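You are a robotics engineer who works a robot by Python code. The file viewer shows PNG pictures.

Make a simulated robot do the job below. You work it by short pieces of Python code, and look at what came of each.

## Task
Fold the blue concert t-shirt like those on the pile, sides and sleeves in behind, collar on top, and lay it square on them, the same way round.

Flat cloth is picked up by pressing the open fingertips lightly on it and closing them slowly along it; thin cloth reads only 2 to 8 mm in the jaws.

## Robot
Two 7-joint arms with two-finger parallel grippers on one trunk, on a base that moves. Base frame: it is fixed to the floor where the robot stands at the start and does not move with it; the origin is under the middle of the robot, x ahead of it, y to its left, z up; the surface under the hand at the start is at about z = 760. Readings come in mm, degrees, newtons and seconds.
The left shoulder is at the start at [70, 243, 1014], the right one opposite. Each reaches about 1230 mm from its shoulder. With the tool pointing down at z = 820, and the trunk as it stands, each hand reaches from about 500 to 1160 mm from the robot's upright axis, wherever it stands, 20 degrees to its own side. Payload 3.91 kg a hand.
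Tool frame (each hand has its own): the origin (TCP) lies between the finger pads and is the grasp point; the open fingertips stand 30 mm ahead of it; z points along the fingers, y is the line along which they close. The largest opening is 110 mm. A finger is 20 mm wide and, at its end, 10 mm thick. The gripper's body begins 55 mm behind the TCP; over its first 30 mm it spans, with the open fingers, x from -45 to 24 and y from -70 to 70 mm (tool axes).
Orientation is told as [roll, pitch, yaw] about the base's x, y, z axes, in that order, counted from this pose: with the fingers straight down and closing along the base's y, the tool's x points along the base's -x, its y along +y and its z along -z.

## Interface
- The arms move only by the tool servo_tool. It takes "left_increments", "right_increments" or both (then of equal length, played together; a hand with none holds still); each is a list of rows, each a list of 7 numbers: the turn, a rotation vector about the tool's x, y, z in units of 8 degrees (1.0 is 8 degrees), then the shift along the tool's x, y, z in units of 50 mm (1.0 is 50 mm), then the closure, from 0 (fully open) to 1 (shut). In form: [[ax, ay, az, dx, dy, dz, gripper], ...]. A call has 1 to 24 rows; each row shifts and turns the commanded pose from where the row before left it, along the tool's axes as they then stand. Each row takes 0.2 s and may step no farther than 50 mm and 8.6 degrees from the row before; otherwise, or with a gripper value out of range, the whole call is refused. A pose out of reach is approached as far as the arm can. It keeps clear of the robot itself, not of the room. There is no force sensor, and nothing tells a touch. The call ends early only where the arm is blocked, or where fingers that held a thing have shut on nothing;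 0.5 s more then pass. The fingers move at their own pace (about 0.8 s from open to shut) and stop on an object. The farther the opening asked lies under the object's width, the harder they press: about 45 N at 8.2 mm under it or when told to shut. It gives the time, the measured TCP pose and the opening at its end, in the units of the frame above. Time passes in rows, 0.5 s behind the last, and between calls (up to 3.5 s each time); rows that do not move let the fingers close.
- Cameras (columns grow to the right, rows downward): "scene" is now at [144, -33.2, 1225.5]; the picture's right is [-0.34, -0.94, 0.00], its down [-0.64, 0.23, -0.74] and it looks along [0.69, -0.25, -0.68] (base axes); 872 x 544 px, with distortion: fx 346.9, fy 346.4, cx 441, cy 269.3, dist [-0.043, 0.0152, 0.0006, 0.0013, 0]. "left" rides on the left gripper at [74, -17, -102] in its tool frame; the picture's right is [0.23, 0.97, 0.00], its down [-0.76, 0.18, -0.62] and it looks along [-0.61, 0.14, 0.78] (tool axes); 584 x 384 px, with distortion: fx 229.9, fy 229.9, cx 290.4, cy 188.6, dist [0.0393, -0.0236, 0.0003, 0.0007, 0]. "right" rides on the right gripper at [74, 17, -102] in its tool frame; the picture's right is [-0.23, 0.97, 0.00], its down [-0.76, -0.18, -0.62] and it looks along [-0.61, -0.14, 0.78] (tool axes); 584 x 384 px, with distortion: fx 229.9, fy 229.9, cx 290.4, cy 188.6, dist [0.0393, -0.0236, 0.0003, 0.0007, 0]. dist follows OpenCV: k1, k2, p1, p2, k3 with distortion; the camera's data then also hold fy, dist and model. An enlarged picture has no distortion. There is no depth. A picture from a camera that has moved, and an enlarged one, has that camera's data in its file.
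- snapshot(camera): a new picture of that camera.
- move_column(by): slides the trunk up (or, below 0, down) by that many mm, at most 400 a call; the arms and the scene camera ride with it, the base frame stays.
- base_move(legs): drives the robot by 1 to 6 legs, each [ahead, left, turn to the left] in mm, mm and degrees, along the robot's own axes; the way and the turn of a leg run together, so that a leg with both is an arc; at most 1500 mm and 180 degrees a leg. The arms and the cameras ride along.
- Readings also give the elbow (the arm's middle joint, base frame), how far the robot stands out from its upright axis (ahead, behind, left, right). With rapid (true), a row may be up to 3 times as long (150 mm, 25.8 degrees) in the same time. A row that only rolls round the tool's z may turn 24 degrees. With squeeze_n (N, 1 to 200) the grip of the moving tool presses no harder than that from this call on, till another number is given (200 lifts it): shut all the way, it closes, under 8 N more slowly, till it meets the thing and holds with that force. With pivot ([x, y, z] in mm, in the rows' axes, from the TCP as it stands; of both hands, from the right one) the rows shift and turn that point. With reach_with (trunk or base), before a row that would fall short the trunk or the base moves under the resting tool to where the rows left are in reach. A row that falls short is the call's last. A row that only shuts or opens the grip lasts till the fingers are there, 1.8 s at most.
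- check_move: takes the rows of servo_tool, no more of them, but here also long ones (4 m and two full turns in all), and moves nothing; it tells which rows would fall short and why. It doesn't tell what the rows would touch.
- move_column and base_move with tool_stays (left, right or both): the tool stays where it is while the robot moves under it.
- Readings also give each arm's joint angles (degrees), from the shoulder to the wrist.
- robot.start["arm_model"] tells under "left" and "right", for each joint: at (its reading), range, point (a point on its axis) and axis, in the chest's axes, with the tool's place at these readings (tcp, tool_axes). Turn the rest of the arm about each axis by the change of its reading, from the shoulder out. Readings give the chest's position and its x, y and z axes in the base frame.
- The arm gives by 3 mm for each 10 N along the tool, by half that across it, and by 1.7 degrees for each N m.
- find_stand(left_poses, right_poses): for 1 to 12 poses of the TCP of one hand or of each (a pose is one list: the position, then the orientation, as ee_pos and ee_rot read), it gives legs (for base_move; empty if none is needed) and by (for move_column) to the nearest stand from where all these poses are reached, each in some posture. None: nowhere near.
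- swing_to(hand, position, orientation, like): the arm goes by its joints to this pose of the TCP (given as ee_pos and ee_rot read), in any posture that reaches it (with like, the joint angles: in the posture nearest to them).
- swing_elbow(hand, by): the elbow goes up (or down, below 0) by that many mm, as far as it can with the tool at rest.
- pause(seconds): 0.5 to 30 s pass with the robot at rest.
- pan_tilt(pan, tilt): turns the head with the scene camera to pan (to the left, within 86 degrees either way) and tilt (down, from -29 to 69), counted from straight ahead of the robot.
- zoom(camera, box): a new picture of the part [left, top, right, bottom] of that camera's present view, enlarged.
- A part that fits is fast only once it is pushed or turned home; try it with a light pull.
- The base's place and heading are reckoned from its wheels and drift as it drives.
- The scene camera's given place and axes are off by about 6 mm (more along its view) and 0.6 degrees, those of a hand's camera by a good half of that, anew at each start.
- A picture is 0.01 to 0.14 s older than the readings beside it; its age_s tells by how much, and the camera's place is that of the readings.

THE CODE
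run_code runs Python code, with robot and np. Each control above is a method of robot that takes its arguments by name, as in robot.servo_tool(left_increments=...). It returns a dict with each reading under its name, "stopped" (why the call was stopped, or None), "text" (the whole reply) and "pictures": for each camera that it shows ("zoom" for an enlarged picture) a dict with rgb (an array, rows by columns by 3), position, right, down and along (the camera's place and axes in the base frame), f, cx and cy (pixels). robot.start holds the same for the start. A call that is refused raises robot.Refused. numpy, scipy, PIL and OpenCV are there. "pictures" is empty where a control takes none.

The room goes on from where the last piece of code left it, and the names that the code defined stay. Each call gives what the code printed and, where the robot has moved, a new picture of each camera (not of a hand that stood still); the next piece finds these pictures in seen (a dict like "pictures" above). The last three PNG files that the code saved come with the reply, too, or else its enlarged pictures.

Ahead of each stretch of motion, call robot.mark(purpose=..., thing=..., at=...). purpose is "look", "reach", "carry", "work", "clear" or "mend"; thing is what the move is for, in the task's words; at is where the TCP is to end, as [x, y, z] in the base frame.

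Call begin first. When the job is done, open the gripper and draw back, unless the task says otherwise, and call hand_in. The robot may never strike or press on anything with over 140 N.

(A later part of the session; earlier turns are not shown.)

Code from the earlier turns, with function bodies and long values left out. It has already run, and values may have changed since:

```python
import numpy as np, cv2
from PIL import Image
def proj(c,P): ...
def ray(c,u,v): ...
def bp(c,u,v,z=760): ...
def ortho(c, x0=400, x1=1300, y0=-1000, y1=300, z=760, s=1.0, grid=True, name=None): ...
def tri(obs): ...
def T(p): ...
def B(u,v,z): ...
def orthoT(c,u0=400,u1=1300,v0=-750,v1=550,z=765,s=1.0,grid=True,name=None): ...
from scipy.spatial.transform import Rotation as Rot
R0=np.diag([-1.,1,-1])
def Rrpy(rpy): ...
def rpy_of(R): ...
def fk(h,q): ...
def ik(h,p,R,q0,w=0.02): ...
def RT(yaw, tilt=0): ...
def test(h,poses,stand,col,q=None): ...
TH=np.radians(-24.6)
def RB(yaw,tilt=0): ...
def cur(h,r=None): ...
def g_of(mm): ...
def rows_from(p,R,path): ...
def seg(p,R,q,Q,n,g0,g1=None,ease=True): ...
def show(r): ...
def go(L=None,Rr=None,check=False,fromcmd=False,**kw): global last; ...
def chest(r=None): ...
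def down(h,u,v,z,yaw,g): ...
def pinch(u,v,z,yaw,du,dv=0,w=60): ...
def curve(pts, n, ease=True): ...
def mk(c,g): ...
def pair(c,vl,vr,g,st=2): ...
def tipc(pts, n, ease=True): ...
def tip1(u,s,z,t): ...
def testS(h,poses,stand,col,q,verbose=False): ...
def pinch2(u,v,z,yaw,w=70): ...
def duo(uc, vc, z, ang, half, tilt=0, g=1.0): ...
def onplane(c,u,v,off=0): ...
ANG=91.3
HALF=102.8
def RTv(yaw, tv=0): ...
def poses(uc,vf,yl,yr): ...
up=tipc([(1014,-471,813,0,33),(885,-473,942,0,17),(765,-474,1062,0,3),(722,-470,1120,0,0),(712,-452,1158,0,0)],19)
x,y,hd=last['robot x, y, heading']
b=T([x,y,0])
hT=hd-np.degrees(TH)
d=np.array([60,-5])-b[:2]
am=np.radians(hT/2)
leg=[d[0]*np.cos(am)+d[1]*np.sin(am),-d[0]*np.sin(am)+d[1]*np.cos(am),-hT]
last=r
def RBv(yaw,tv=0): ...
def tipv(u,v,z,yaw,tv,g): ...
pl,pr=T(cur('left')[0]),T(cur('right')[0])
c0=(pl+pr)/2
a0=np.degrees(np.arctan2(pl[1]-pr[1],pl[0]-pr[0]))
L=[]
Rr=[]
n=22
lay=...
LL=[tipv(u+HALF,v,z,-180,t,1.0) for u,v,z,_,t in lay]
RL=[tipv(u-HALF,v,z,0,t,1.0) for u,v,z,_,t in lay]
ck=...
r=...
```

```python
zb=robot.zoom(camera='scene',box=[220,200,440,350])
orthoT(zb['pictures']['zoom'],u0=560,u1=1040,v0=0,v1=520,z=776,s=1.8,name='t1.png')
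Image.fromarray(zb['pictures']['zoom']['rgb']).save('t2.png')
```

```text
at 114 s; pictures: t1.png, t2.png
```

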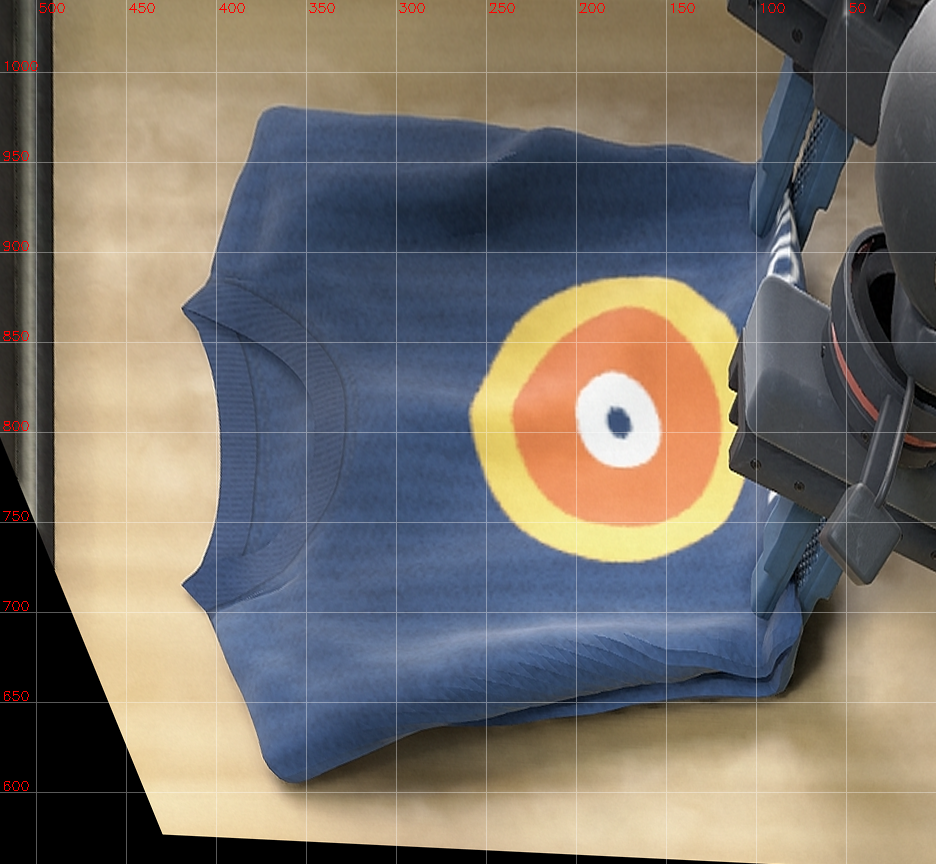

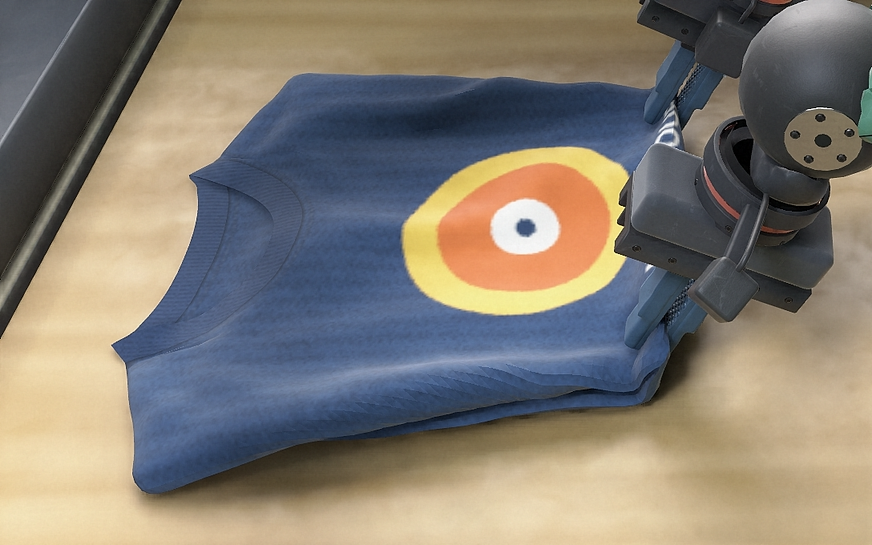

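```python
rel=[((89,782.5,-30),18),((87,783,-30),28),((82,784,-30),33),((72,785,-29),35),((58,789,-27),37),((48,803,-22),41),((48,828,-16),46)]
L=[tipv(800+HALF,v,z,-180,t,g_of(w)) for (v,z,t),w in rel]; Rr=[tipv(800-HALF,v,z,0,t,g_of(w)) for (v,z,t),w in rel]
cl=curve([(800+HALF,48,828,0,-16),(912,95,853,0,-10),(945,240,852,0,-2),(968,355,815,0,0)],11)
cr=curve([(800-HALF,48,828,0,-16),(686,95,853,0,-10),(645,240,852,0,-2),(619,355,815,0,0)],11)
for i in range(11):
    g=g_of(min(56,51+5*i))
    L.append(tipv(*cl[i][:3],-180,cl[i][4],g)); Rr.append(tipv(*cr[i][:3],0,cr[i][4],g))
ck=robot.check_move(left_increments=rows_from(*cur('left'),L),right_increments=rows_from(*cur('right'),Rr))['text']; print(ck)
if 'every row' in ck:
    robot.mark(purpose='mend',thing='blue concert t-shirt, reach for its shoulder corners',at=Rr[-1][0].tolist())
    r=go(L=L,Rr=Rr)
```

```text
every row is in reach
t 118.4 stopped None
left uvz [968.3 355.2 844.9] rpyT [2.000e-01 1.000e-01 1.798e+02] open 55.6 q [  84.   46.  -94.   80.   87.  -81. -145.] elb [ 531.  603. 1122.]
right uvz [619.8 355.8 844.7] rpyT [-0.1  0.  -0.3] open 56.1 q [  93.   -8. -106.   93.   92.  -74.  101.] elb [ 661. -127. 1181.]
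at 118 s; pictures: scene, right, left
```

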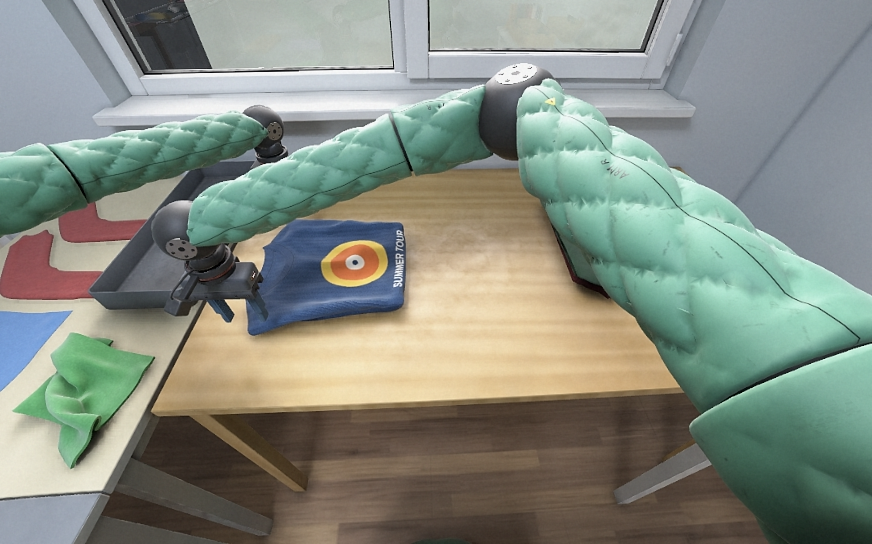

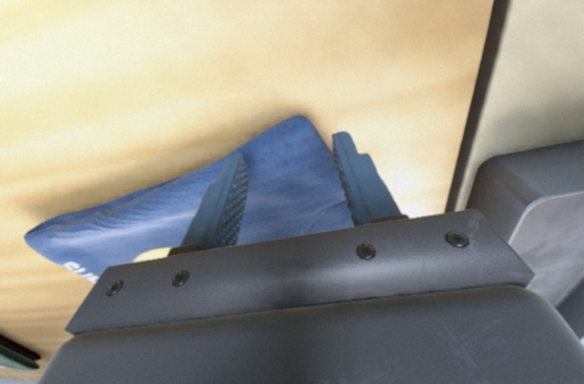

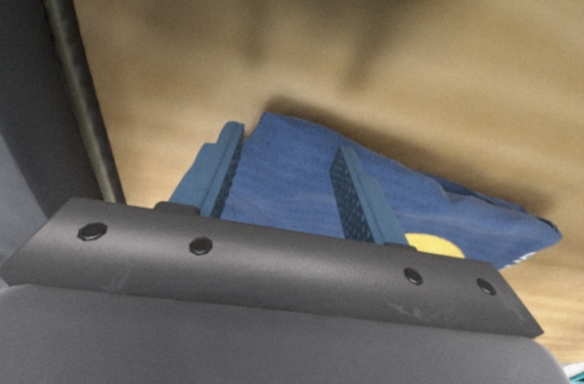

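```python
P8=dict(seen)
zl=robot.zoom(camera='left',box=[220,80,570,290])['pictures']['zoom']
zr=robot.zoom(camera='right',box=[20,80,380,290])['pictures']['zoom']
a=orthoT(zl,u0=880,u1=1020,v0=60,v1=440,z=772,s=3)
b=orthoT(zr,u0=570,u1=710,v0=60,v1=440,z=772,s=3)
Image.fromarray(np.vstack([a,b])).save('t1.png')
Image.fromarray(np.hstack([cv2.resize(zl['rgb'],(700,420)),cv2.resize(zr['rgb'],(720,420))])).save('t2.png')
zs=robot.zoom(camera='scene',box=[230,205,420,345]); Image.fromarray(zs['pictures']['zoom']['rgb']).save('t3.png')
print(T(tri([(P8['right'],301,115),(P8['scene'],252,334)])[0]).round(0), T(tri([(P8['left'],265,112),(P8['scene'],291,220.5)])[0]).round(0))
```

```text
[614. 366. 769.] [977. 375. 774.]
at 118 s; pictures: t1.png, t2.png, t3.png
```

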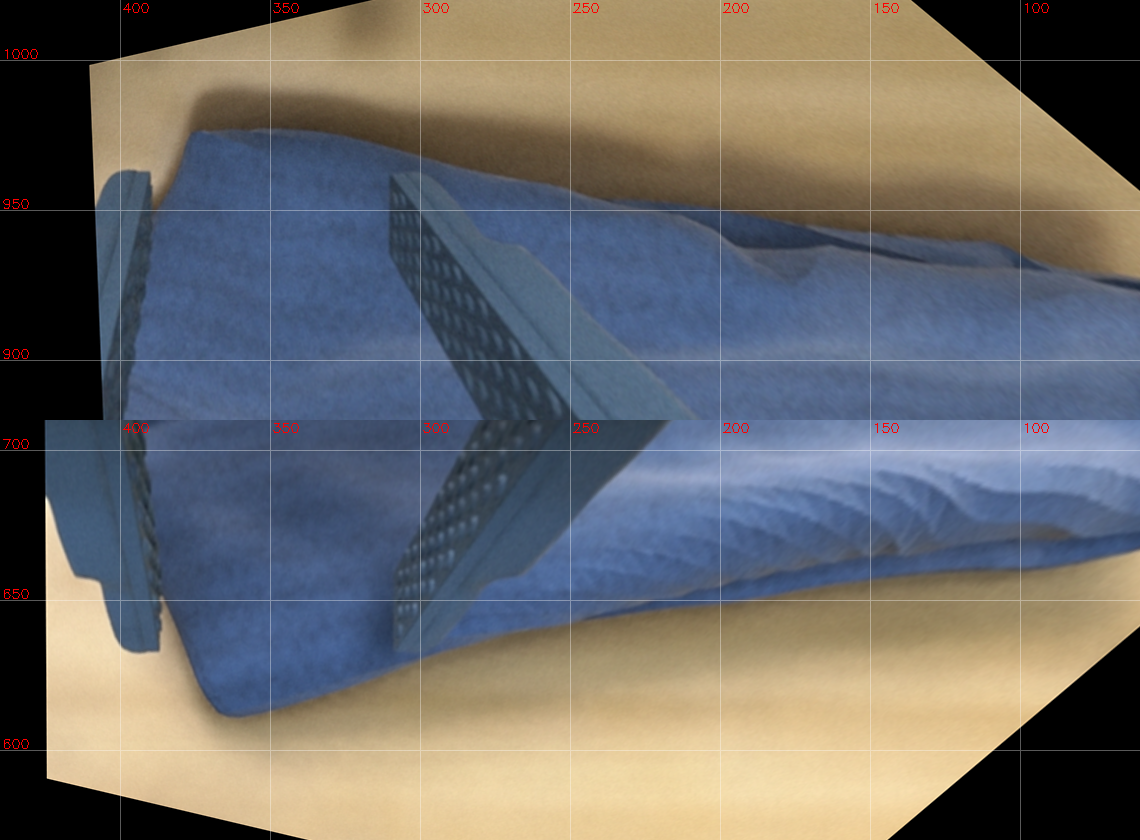

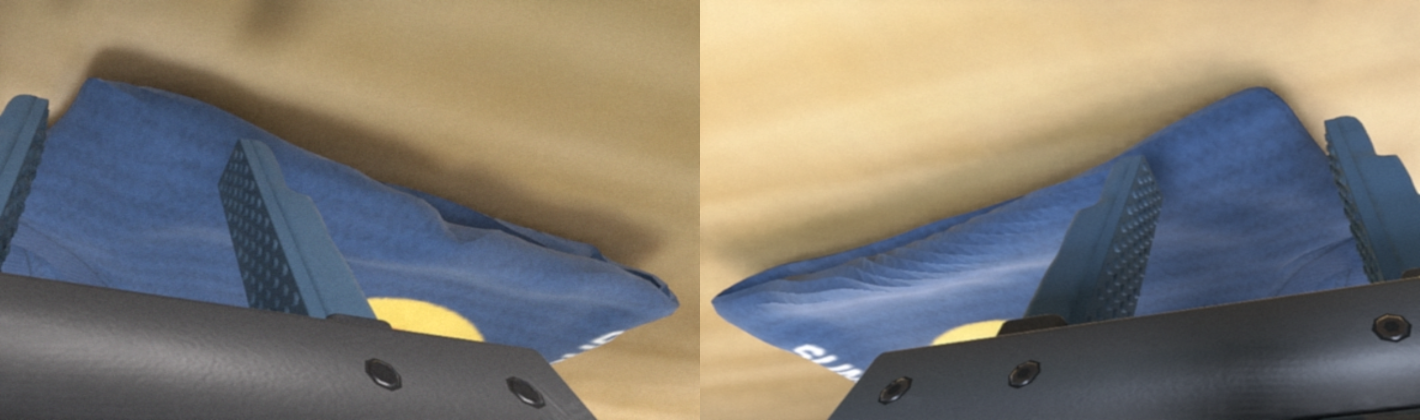

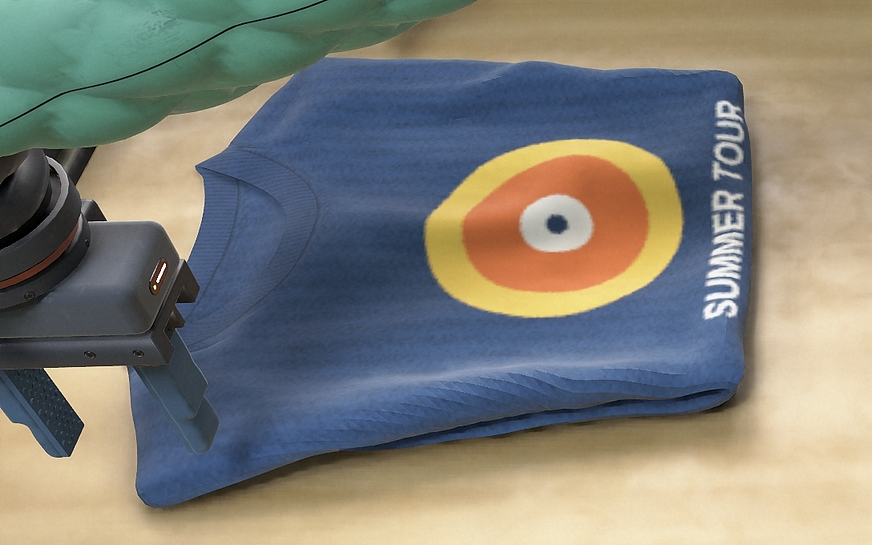

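```python
robot.mark(purpose='mend',thing='blue concert t-shirt, pinch its shoulder corners',at=B(621,354,792).tolist())
g=g_of(56)
def pinch3(u,v,z,yaw,w,du=0,dv=0,n=8):
    out=[]
    for x in list(np.linspace(w,16,n))+[0,0]:
        f=(w-max(x,7))/(w-7); out.append((B(u+du*f,v+dv*f,z),RB(yaw),g_of(x)))
    return out
L=down('left',972,355,791.5,-180,g)+pinch3(972,355,791,-180,56,dv=-10)
Rr=down('right',622,353,791.5,0,g)+pinch3(622,353,791,0,56,dv=-10)
r=go(L=L,Rr=Rr)
za=robot.zoom(camera='right',box=[190,75,400,215])
zb=robot.zoom(camera='left',box=[190,75,400,215])
```

```text
t 122.1 stopped None
left uvz [971.9 345.2 791. ] rpyT [ 1.000e-01  1.000e-01 -1.798e+02] open 2.9 q [  82.   44.  -95.   78.   86.  -78. -145.] elb [ 540.  589. 1098.]
right uvz [622.1 344.4 793.7] rpyT [-0.1  0.   0.2] open 8.1 q [  90.   -8. -109.   92.   89.  -71.  100.] elb [ 661. -131. 1153.]
at 122 s; pictures: scene, right, left, 096_zoom.png, 097_zoom.png
```

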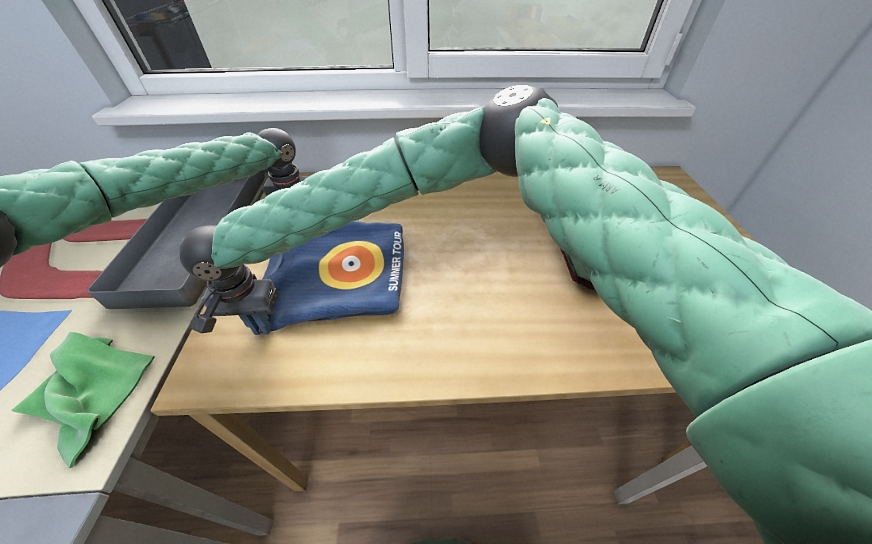

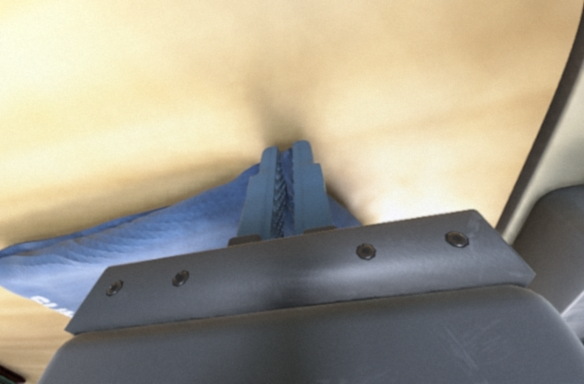

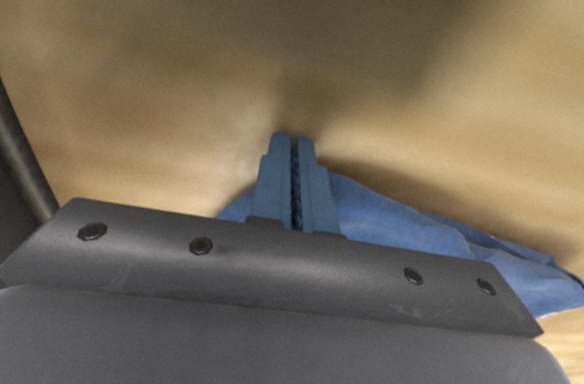

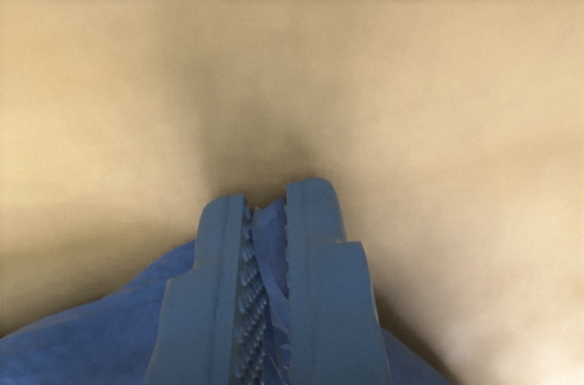

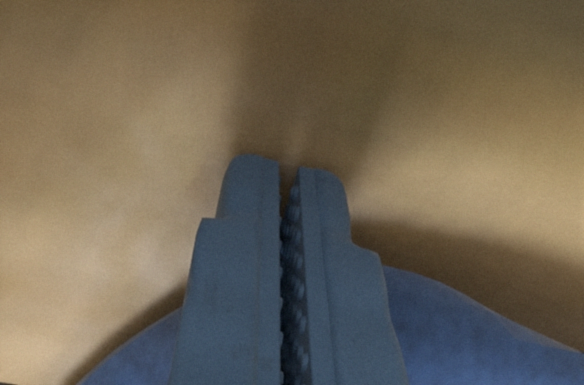

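```python
RAD=280; VF=65
def arc(angs,ul,ur,tv=None):
    L=[];Rr=[]
    for i,a in enumerate(angs):
        v=VF+RAD*np.cos(np.radians(a)); z=763+RAD*np.sin(np.radians(a)); t=0 if tv is None else tv[i]
        L.append(tipv(ul[i],v,z,-180,t,1.0)); Rr.append(tipv(ur[i],v,z,0,t,1.0))
    return L,Rr
angs=[2,5,10,15,20,24]
L,Rr=arc(angs,np.linspace(971,968,6),np.linspace(623,626,6))
robot.mark(purpose='mend',thing='blue concert t-shirt, open its top half',at=Rr[-1][0].tolist())
r=go(L=L,Rr=Rr)
za=robot.zoom(camera='scene',box=[190,180,430,350])
```

```text
t 124.4 stopped None
left uvz [968.2 319.5 907.2] rpyT [  -0.3   -0.4 -179.8] open 2.9 q [  88.   44.  -93.   82.   88.  -86. -142.] elb [ 543.  592. 1149.]
right uvz [625.  317.8 904.3] rpyT [ 0.   0.2 -0.3] open 7.5 q [  97.   -4. -103.   98.   95.  -76.  101.] elb [ 665. -170. 1222.]
at 125 s; pictures: scene, right, left, 100_zoom.png
```

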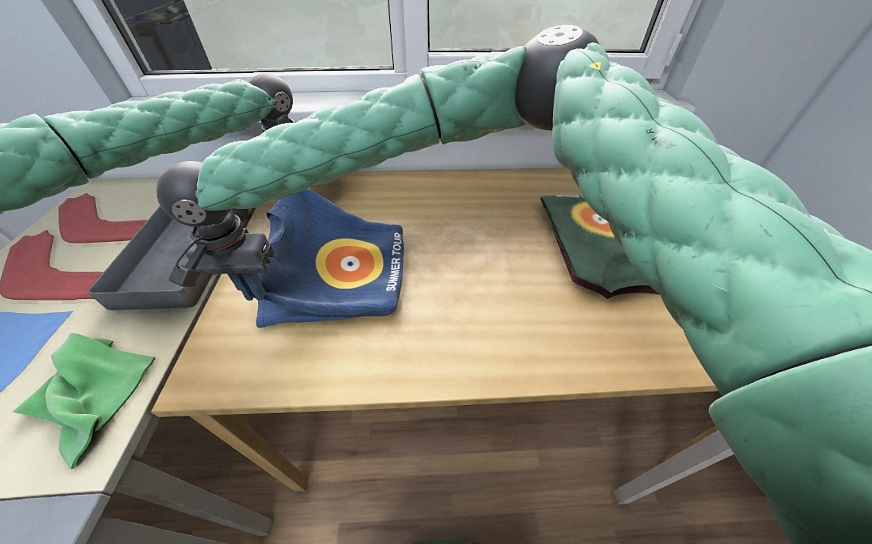

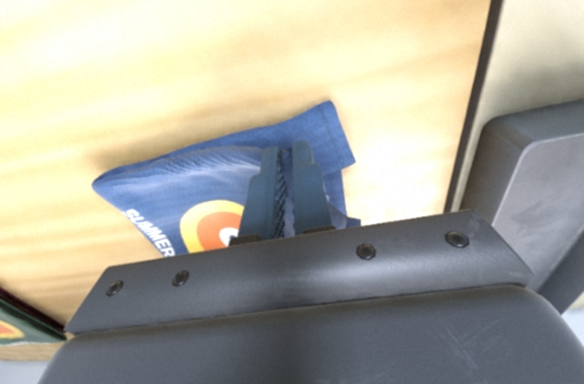

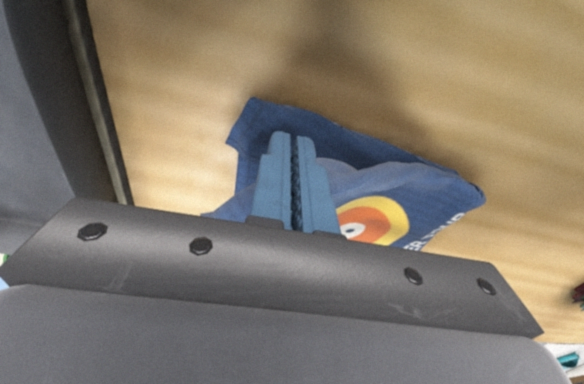

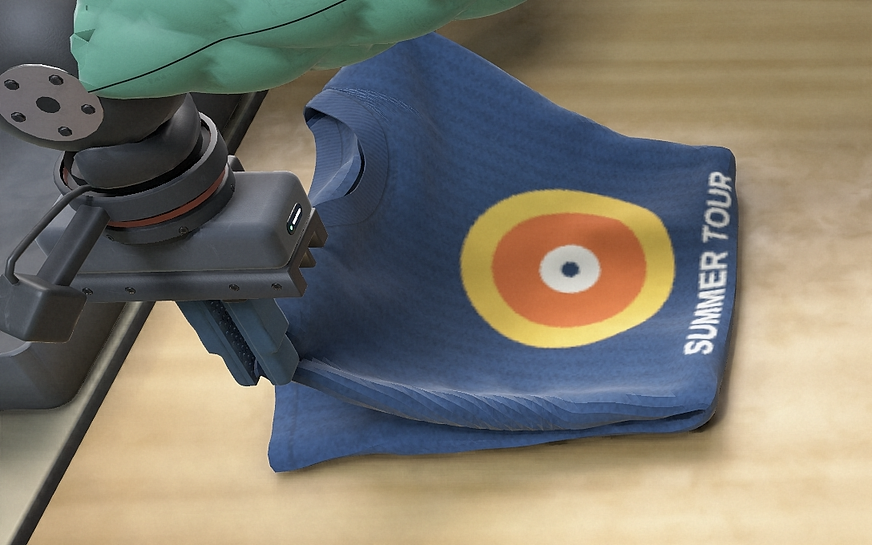

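```python
n=24; L=[];Rr=[]
for i in range(1,n+1):
    t=i/n; s=0.55*t+0.45*(3*t*t-2*t**3); a=24+(178-24)*s
    rad=np.interp(a,[24,90,140,178],[280,280,285,300]); tv=np.interp(a,[24,100,178],[0,0,-16])
    v=VF+rad*np.cos(np.radians(a)); z=763+rad*np.sin(np.radians(a)); w=min(1,s*3)*3
    L.append(tipv(968+w,v,z,-180,tv,1.0)); Rr.append(tipv(625-w,v,z,0,tv,1.0))
ck=robot.check_move(left_increments=rows_from(*cur('left'),L),right_increments=rows_from(*cur('right'),Rr))['text']; print(ck)
if 'every row' in ck:
    robot.mark(purpose='mend',thing='blue concert t-shirt, open its top half',at=Rr[-1][0].tolist())
    r=go(L=L,Rr=Rr)
    zb=robot.zoom(camera='scene',box=[230,170,610,370])
    orthoT(zb['pictures']['zoom'],u0=560,u1=1060,v0=-350,v1=450,z=770,s=1.5,name='t1.png')
    Image.fromarray(zb['pictures']['zoom']['rgb']).save('t2.png')
```

```text
every row is in reach
t 131.0 stopped None
left uvz [ 969.6 -245.1  803. ] rpyT [-1.580e+01  1.000e-01  1.797e+02] open 2.7 q [  83.  -13. -101.   41.   83.  -91. -125.] elb [ 644.   85. 1095.]
right uvz [ 625.1 -242.3  800.4] rpyT [16.  -0.   0.1] open 7.3 q [  86.   65. -108.  129.   81.  -60.   64.] elb [ 396. -716. 1133.]
at 131 s; pictures: scene, right, left, t1.png, t2.png
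```

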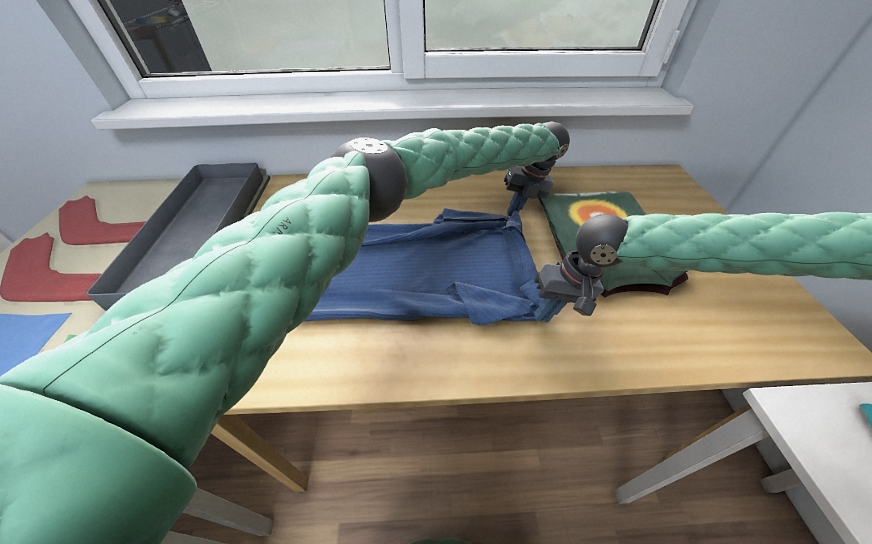

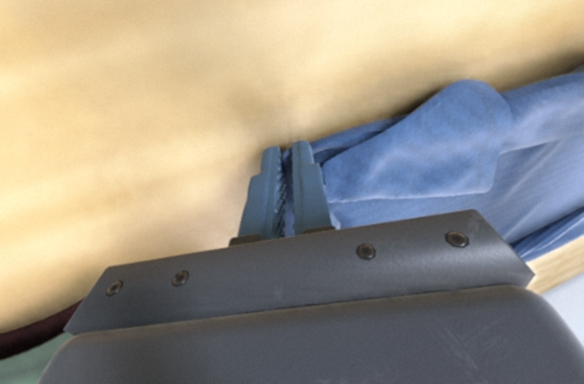

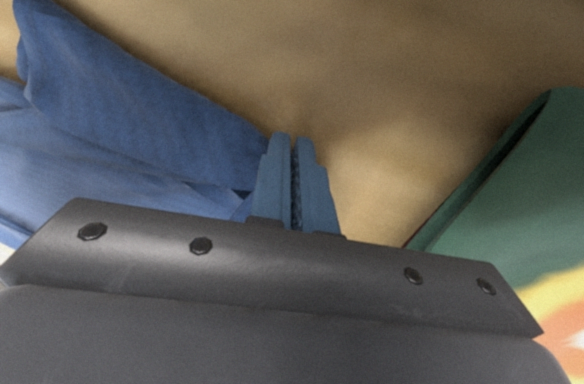

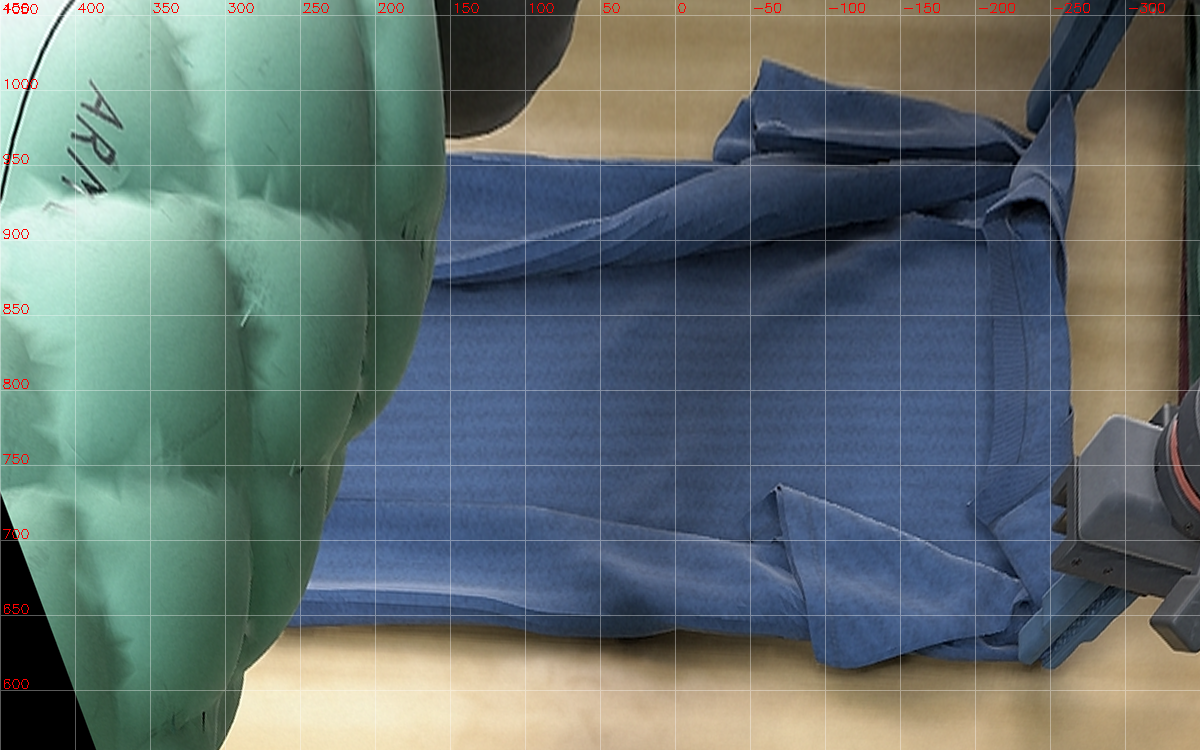

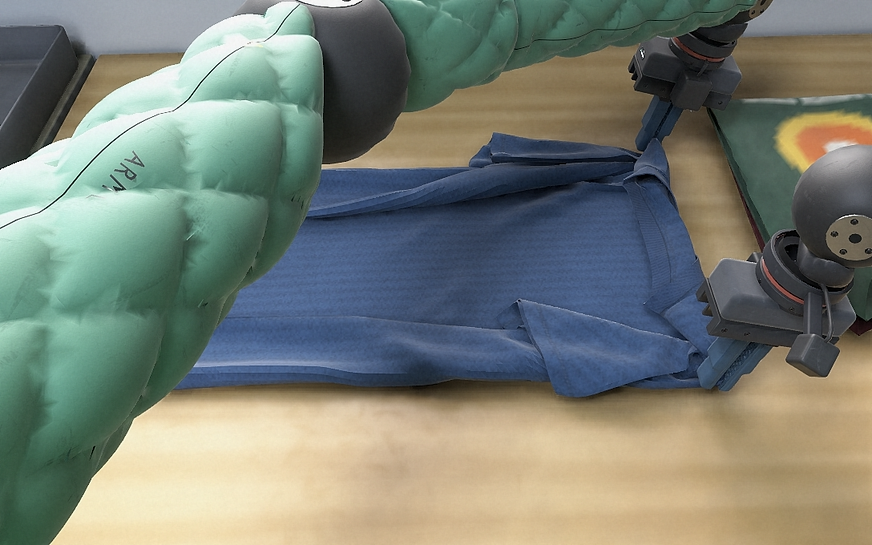

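```python
rel=[((-236,774,-16),16),((-238,775,-16),28),((-244,776,-16),34),((-254,778,-15),36),((-264,784,-13),38),((-268,803,-9),42),((-264,835,-4),46)]
L=[tipv(970,v,z,-180,t,g_of(w)) for (v,z,t),w in rel]; Rr=[tipv(624,v,z,0,t,g_of(w)) for (v,z,t),w in rel]
n=17
cl=curve([(970,-264,835,-180,-4),(968,-190,870,-170,0),(965,150,875,-120,0),(960,360,850,-90,0)],n)
cr=curve([(624,-264,835,0,-4),(660,-262,872,10,0),(850,-250,880,60,0),(960,-230,865,90,0)],n)
for i in range(n):
    L.append(tipv(*cl[i][:3],cl[i][3],cl[i][4],g_of(50))); Rr.append(tipv(*cr[i][:3],cr[i][3],cr[i][4],g_of(50)))
ck=robot.check_move(left_increments=rows_from(*cur('left'),L),right_increments=rows_from(*cur('right'),Rr))['text']; print(ck)
if 'every row' in ck:
    robot.mark(purpose='mend',thing='blue concert t-shirt, let go and reach for its far side',at=Rr[-1][0].tolist())
    r=go(L=L,Rr=Rr)
    zb=robot.zoom(camera='scene',box=[220,180,600,350])
    orthoT(zb['pictures']['zoom'],u0=560,u1=1060,v0=-350,v1=450,z=770,s=1.5,name='t1.png')
    Image.fromarray(zb['pictures']['zoom']['rgb']).save('t2.png')
```

```text
every row is in reach
t 136.6 stopped None
left uvz [959.4 362.2 881.4] rpyT [ -0.2  -0.1 -90. ] open 49.6 q [ 87.  47. -95.  82.  89. -83. -55.] elb [ 521.  616. 1143.]
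right uvz [ 960.  -227.4  896. ] rpyT [-0.1 -0.1 90. ] open 50.2 q [  93.   39. -102.   85.   93.  -79.  -44.] elb [ 576. -554. 1182.]
at 137 s; pictures: scene, right, left, t1.png, t2.png
```

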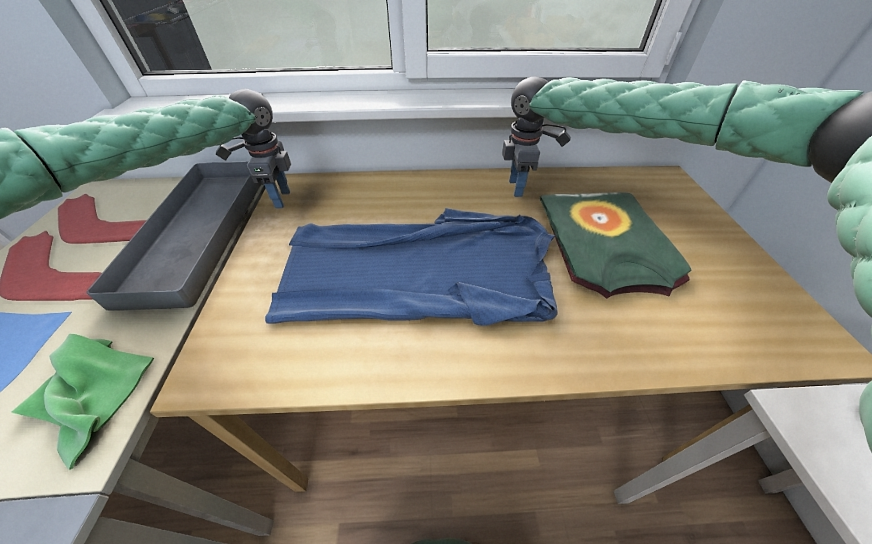

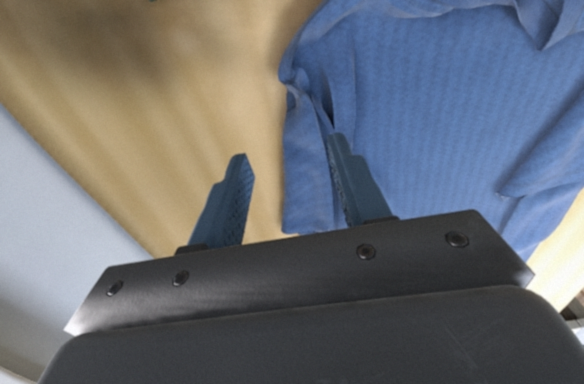

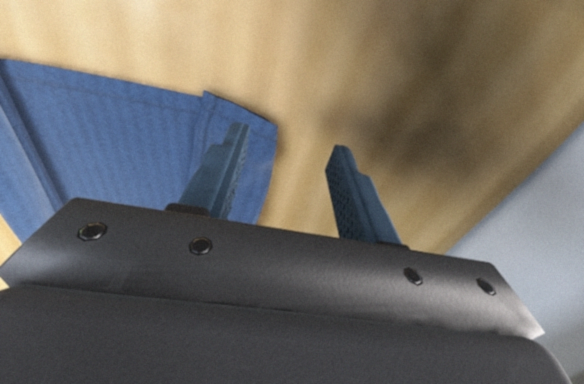

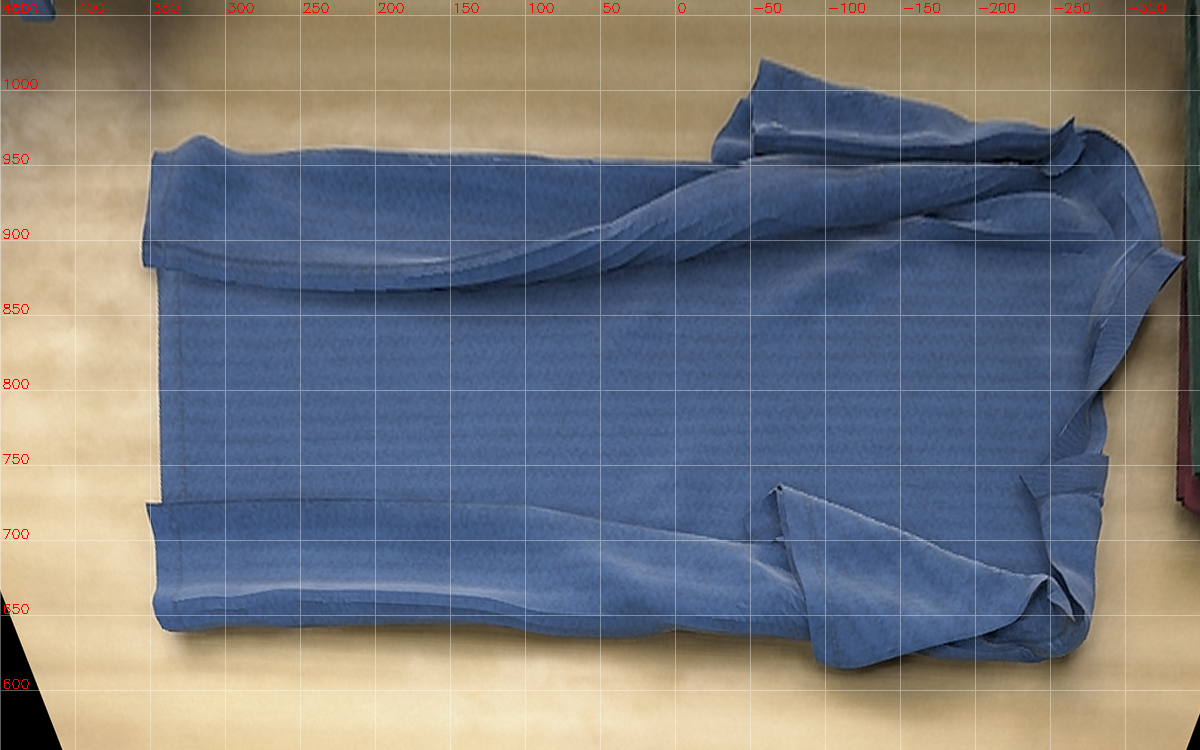

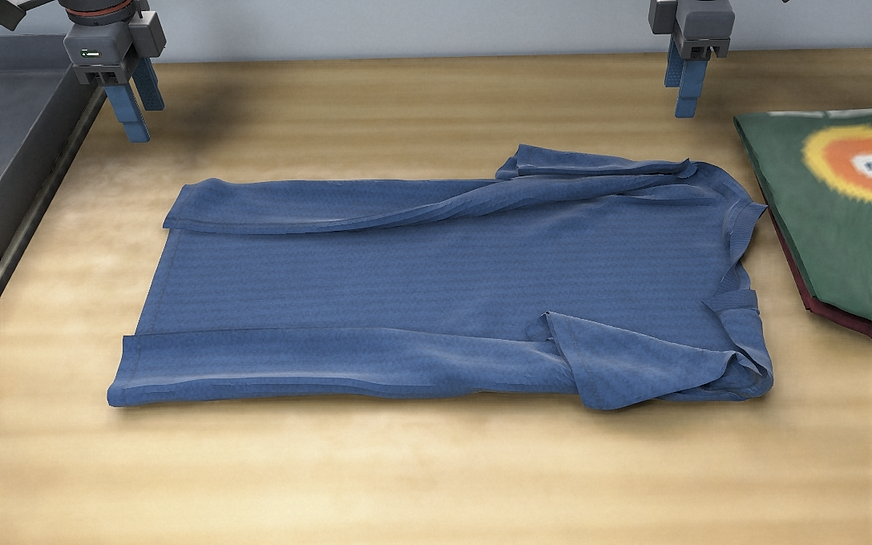

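```python
P9=dict(seen)
za=robot.zoom(camera='scene',box=[415,195,565,265]); 
zb=robot.zoom(camera='scene',box=[435,255,575,340]);
zc=robot.zoom(camera='right',box=[250,0,584,260])
print(T(tri([(P9['right'],283,232),(P9['scene'],445,208.5)])[0]).round(0),T(tri([(P9['right'],500,192),(P9['scene'],457,282)])[0]).round(0))
```

```text
[1010.  -55.  777.] [734. -67. 774.]
at 137 s; pictures: 110_zoom.png, 111_zoom.png, 112_zoom.png
```

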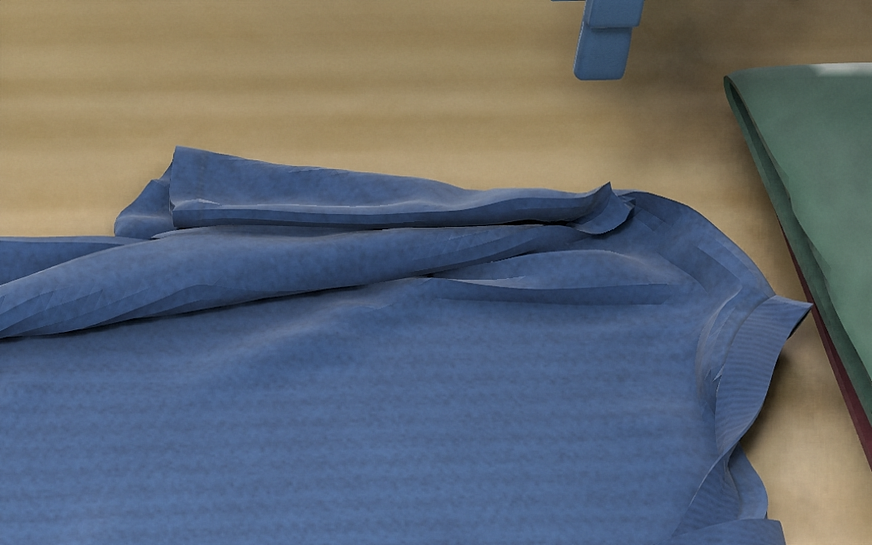

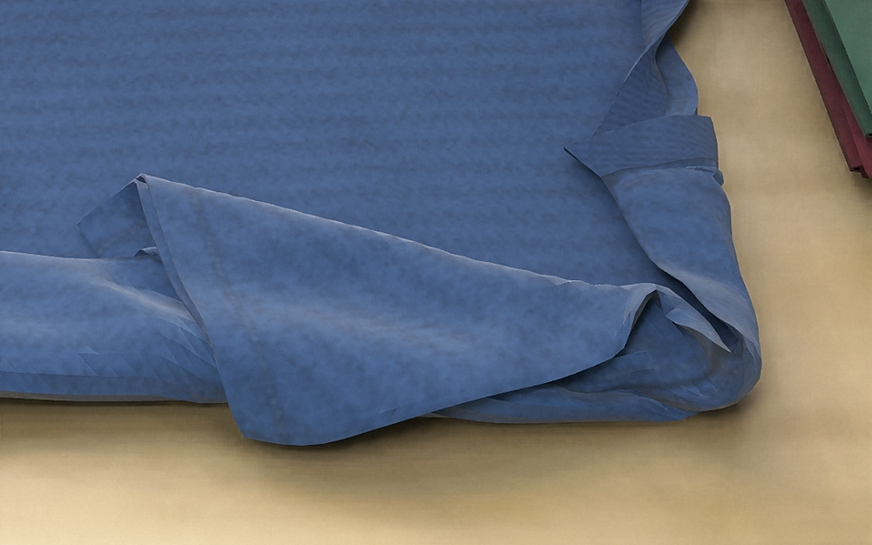

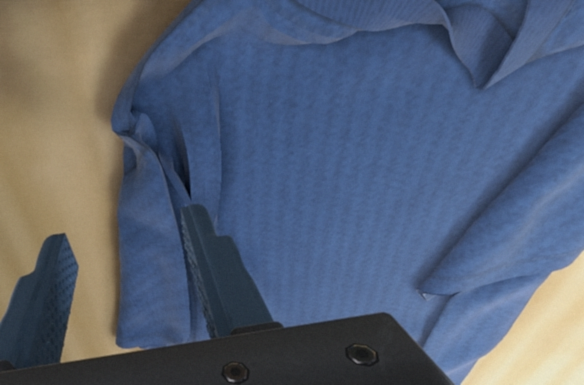

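```python
def mv(h,pts,n,g0,g1=None,ease=True):
    # pts in TCP (u,v,z,yaw,tilt_u); starts at the present pose
    p,R=cur(h); Rt=Rot.from_euler('z',-TH).as_matrix()@R
    a=Rot.from_matrix(Rt@R0.T).as_euler('zyx',degrees=True)
    yaw=a[0]+360*round((pts[0][3]-a[0])/360)
    c=curve([(*T(p),yaw,a[1])]+list(pts),n,ease); g1=g0 if g1 is None else g1
    return [(B(*x[:3]),RB(x[3],x[4]),g0+(g1-g0)*min(1,(i+1)/(0.6*n))) for i,x in enumerate(c)]
def line(a,b,n,g,ease=True): return mk(curve([a,b],n,ease),g)
L=mv('left',[(830,315,835,-90,0),(802,305,803,-90,0)],9,g_of(50),g_of(96))+line((802,305,803,-90,0),(802,305,789.7,-90,0),3,g_of(96))
Rr=mv('right',[(780,-208,855,90,0),(730,-203,812,90,0)],9,g_of(50),g_of(26))+line((730,-203,812,90,0),(730,-203,796,90,0),3,g_of(26))
L+=line((802,305,789.7,-90,0),(802,382,789.7,-90,0),10,g_of(96))
Rr+=line((730,-203,796,90,0),(728,-268,796,90,0),10,g_of(26))
robot.mark(purpose='mend',thing='blue concert t-shirt, slide it clear of the pile and smooth the collar',at=Rr[-1][0].tolist())
r=go(L=L,Rr=Rr)
def view(box=[200,180,600,350],z=770):
    zb=robot.zoom(camera='scene',box=box)
    orthoT(zb['pictures']['zoom'],u0=540,u1=1100,v0=-350,v1=480,z=z,s=1.5,name='t1.png')
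    Image.fromarray(zb['pictures']['zoom']['rgb']).save('t2.png')
view()
```

```text
t 141.4 stopped None
left uvz [801.8 380.2 792.1] rpyT [  0.2   0.1 -90. ] open 95.7 q [ 82.  60. -99. 104.  82. -75. -45.] elb [ 424.  693. 1117.]
right uvz [ 729.  -269.8  796.1] rpyT [ 0.3  0.2 90. ] open 25.3 q [  90.   56. -110.  116.   80.  -72.  -28.] elb [ 466. -670. 1149.]
at 142 s; pictures: scene, right, left, t1.png, t2.png
```

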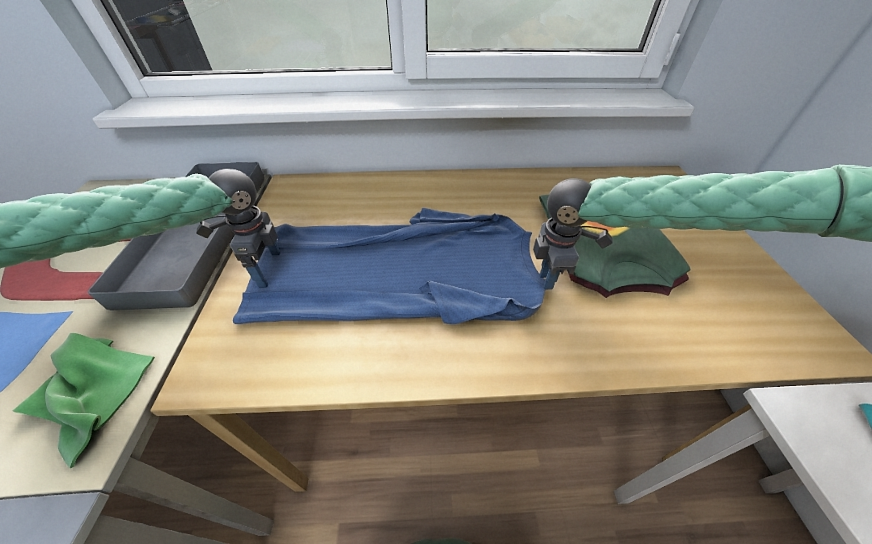

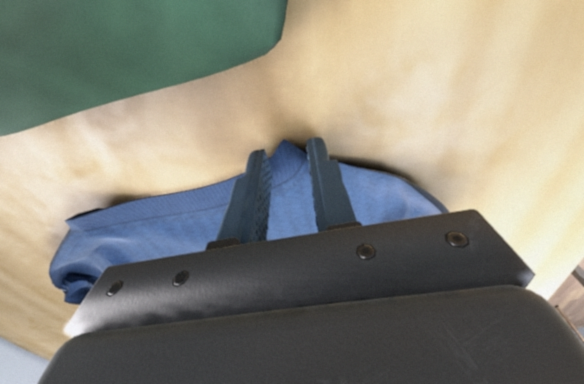

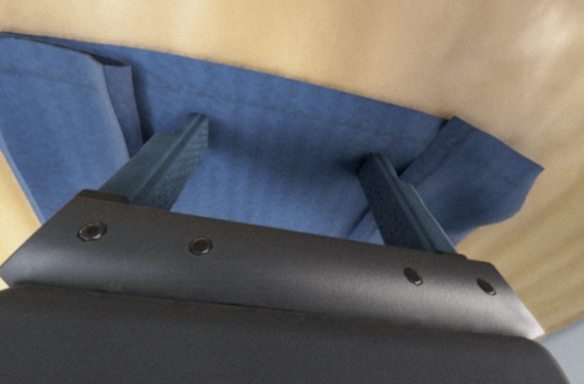

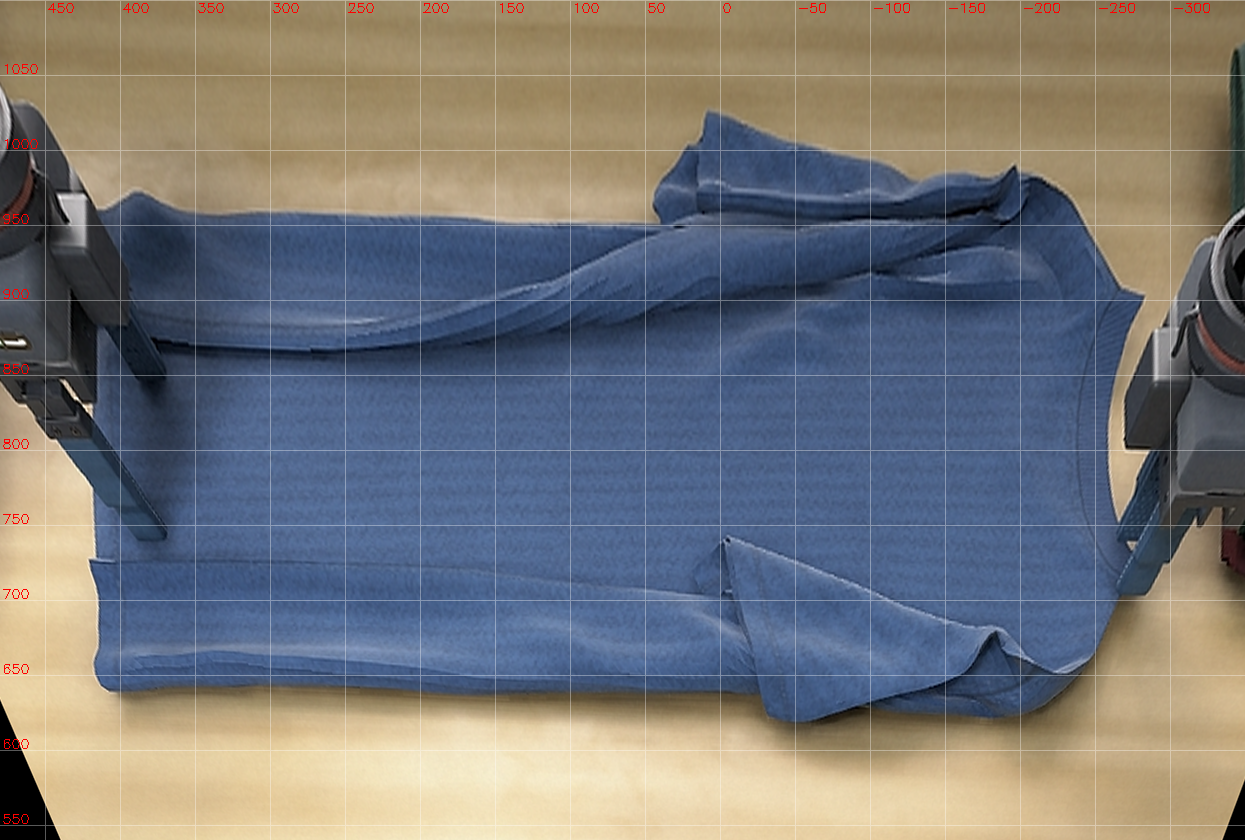

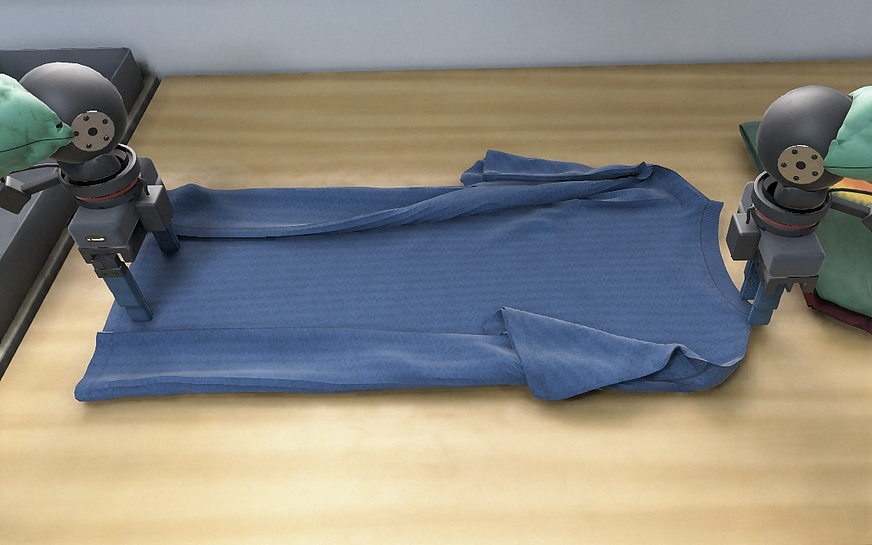

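```python
L=mv('left',[(800,381,815,-90,0),(750,392,838,-90,0),(712,399,828,-90,0)],9,g_of(96),g_of(46))
Rr=mv('right',[(727,-268,822,90,0),(680,-160,860,90,0),(640,-55,845,90,0)],9,g_of(26),g_of(56))
robot.mark(purpose='mend',thing='blue concert t-shirt, reach for the near sleeve and side',at=Rr[-1][0].tolist())
r=go(L=L,Rr=Rr)
Pa=dict(left=robot.snapshot(camera='left')['pictures']['left'],right=robot.snapshot(camera='right')['pictures']['right'])
a=orthoT(Pa['left'],u0=600,u1=800,v0=300,v1=460,z=768,s=3)
b=orthoT(Pa['right'],u0=570,u1=770,v0=-220,v1=60,z=775,s=3)
Image.fromarray(np.hstack([a,b])).save('t1.png')
zb=robot.zoom(camera='scene',box=[400,260,560,350]); Image.fromarray(zb['pictures']['zoom']['rgb']).save('t2.png')
```

```text
t 144.7 stopped None
left uvz [711.9 402.2 823.9] rpyT [ -0.1  -0.  -89.9] open 45.6 q [ 84.  70. -99. 116.  81. -77. -42.] elb [ 350.  735. 1134.]
right uvz [639.  -55.5 844.7] rpyT [-0.3 -0.1 90. ] open 56.2 q [  91.   37. -106.  125.   80.  -77.   -1.] elb [ 585. -542. 1159.]
at 145 s; pictures: scene, right, left, t1.png, t2.png
```

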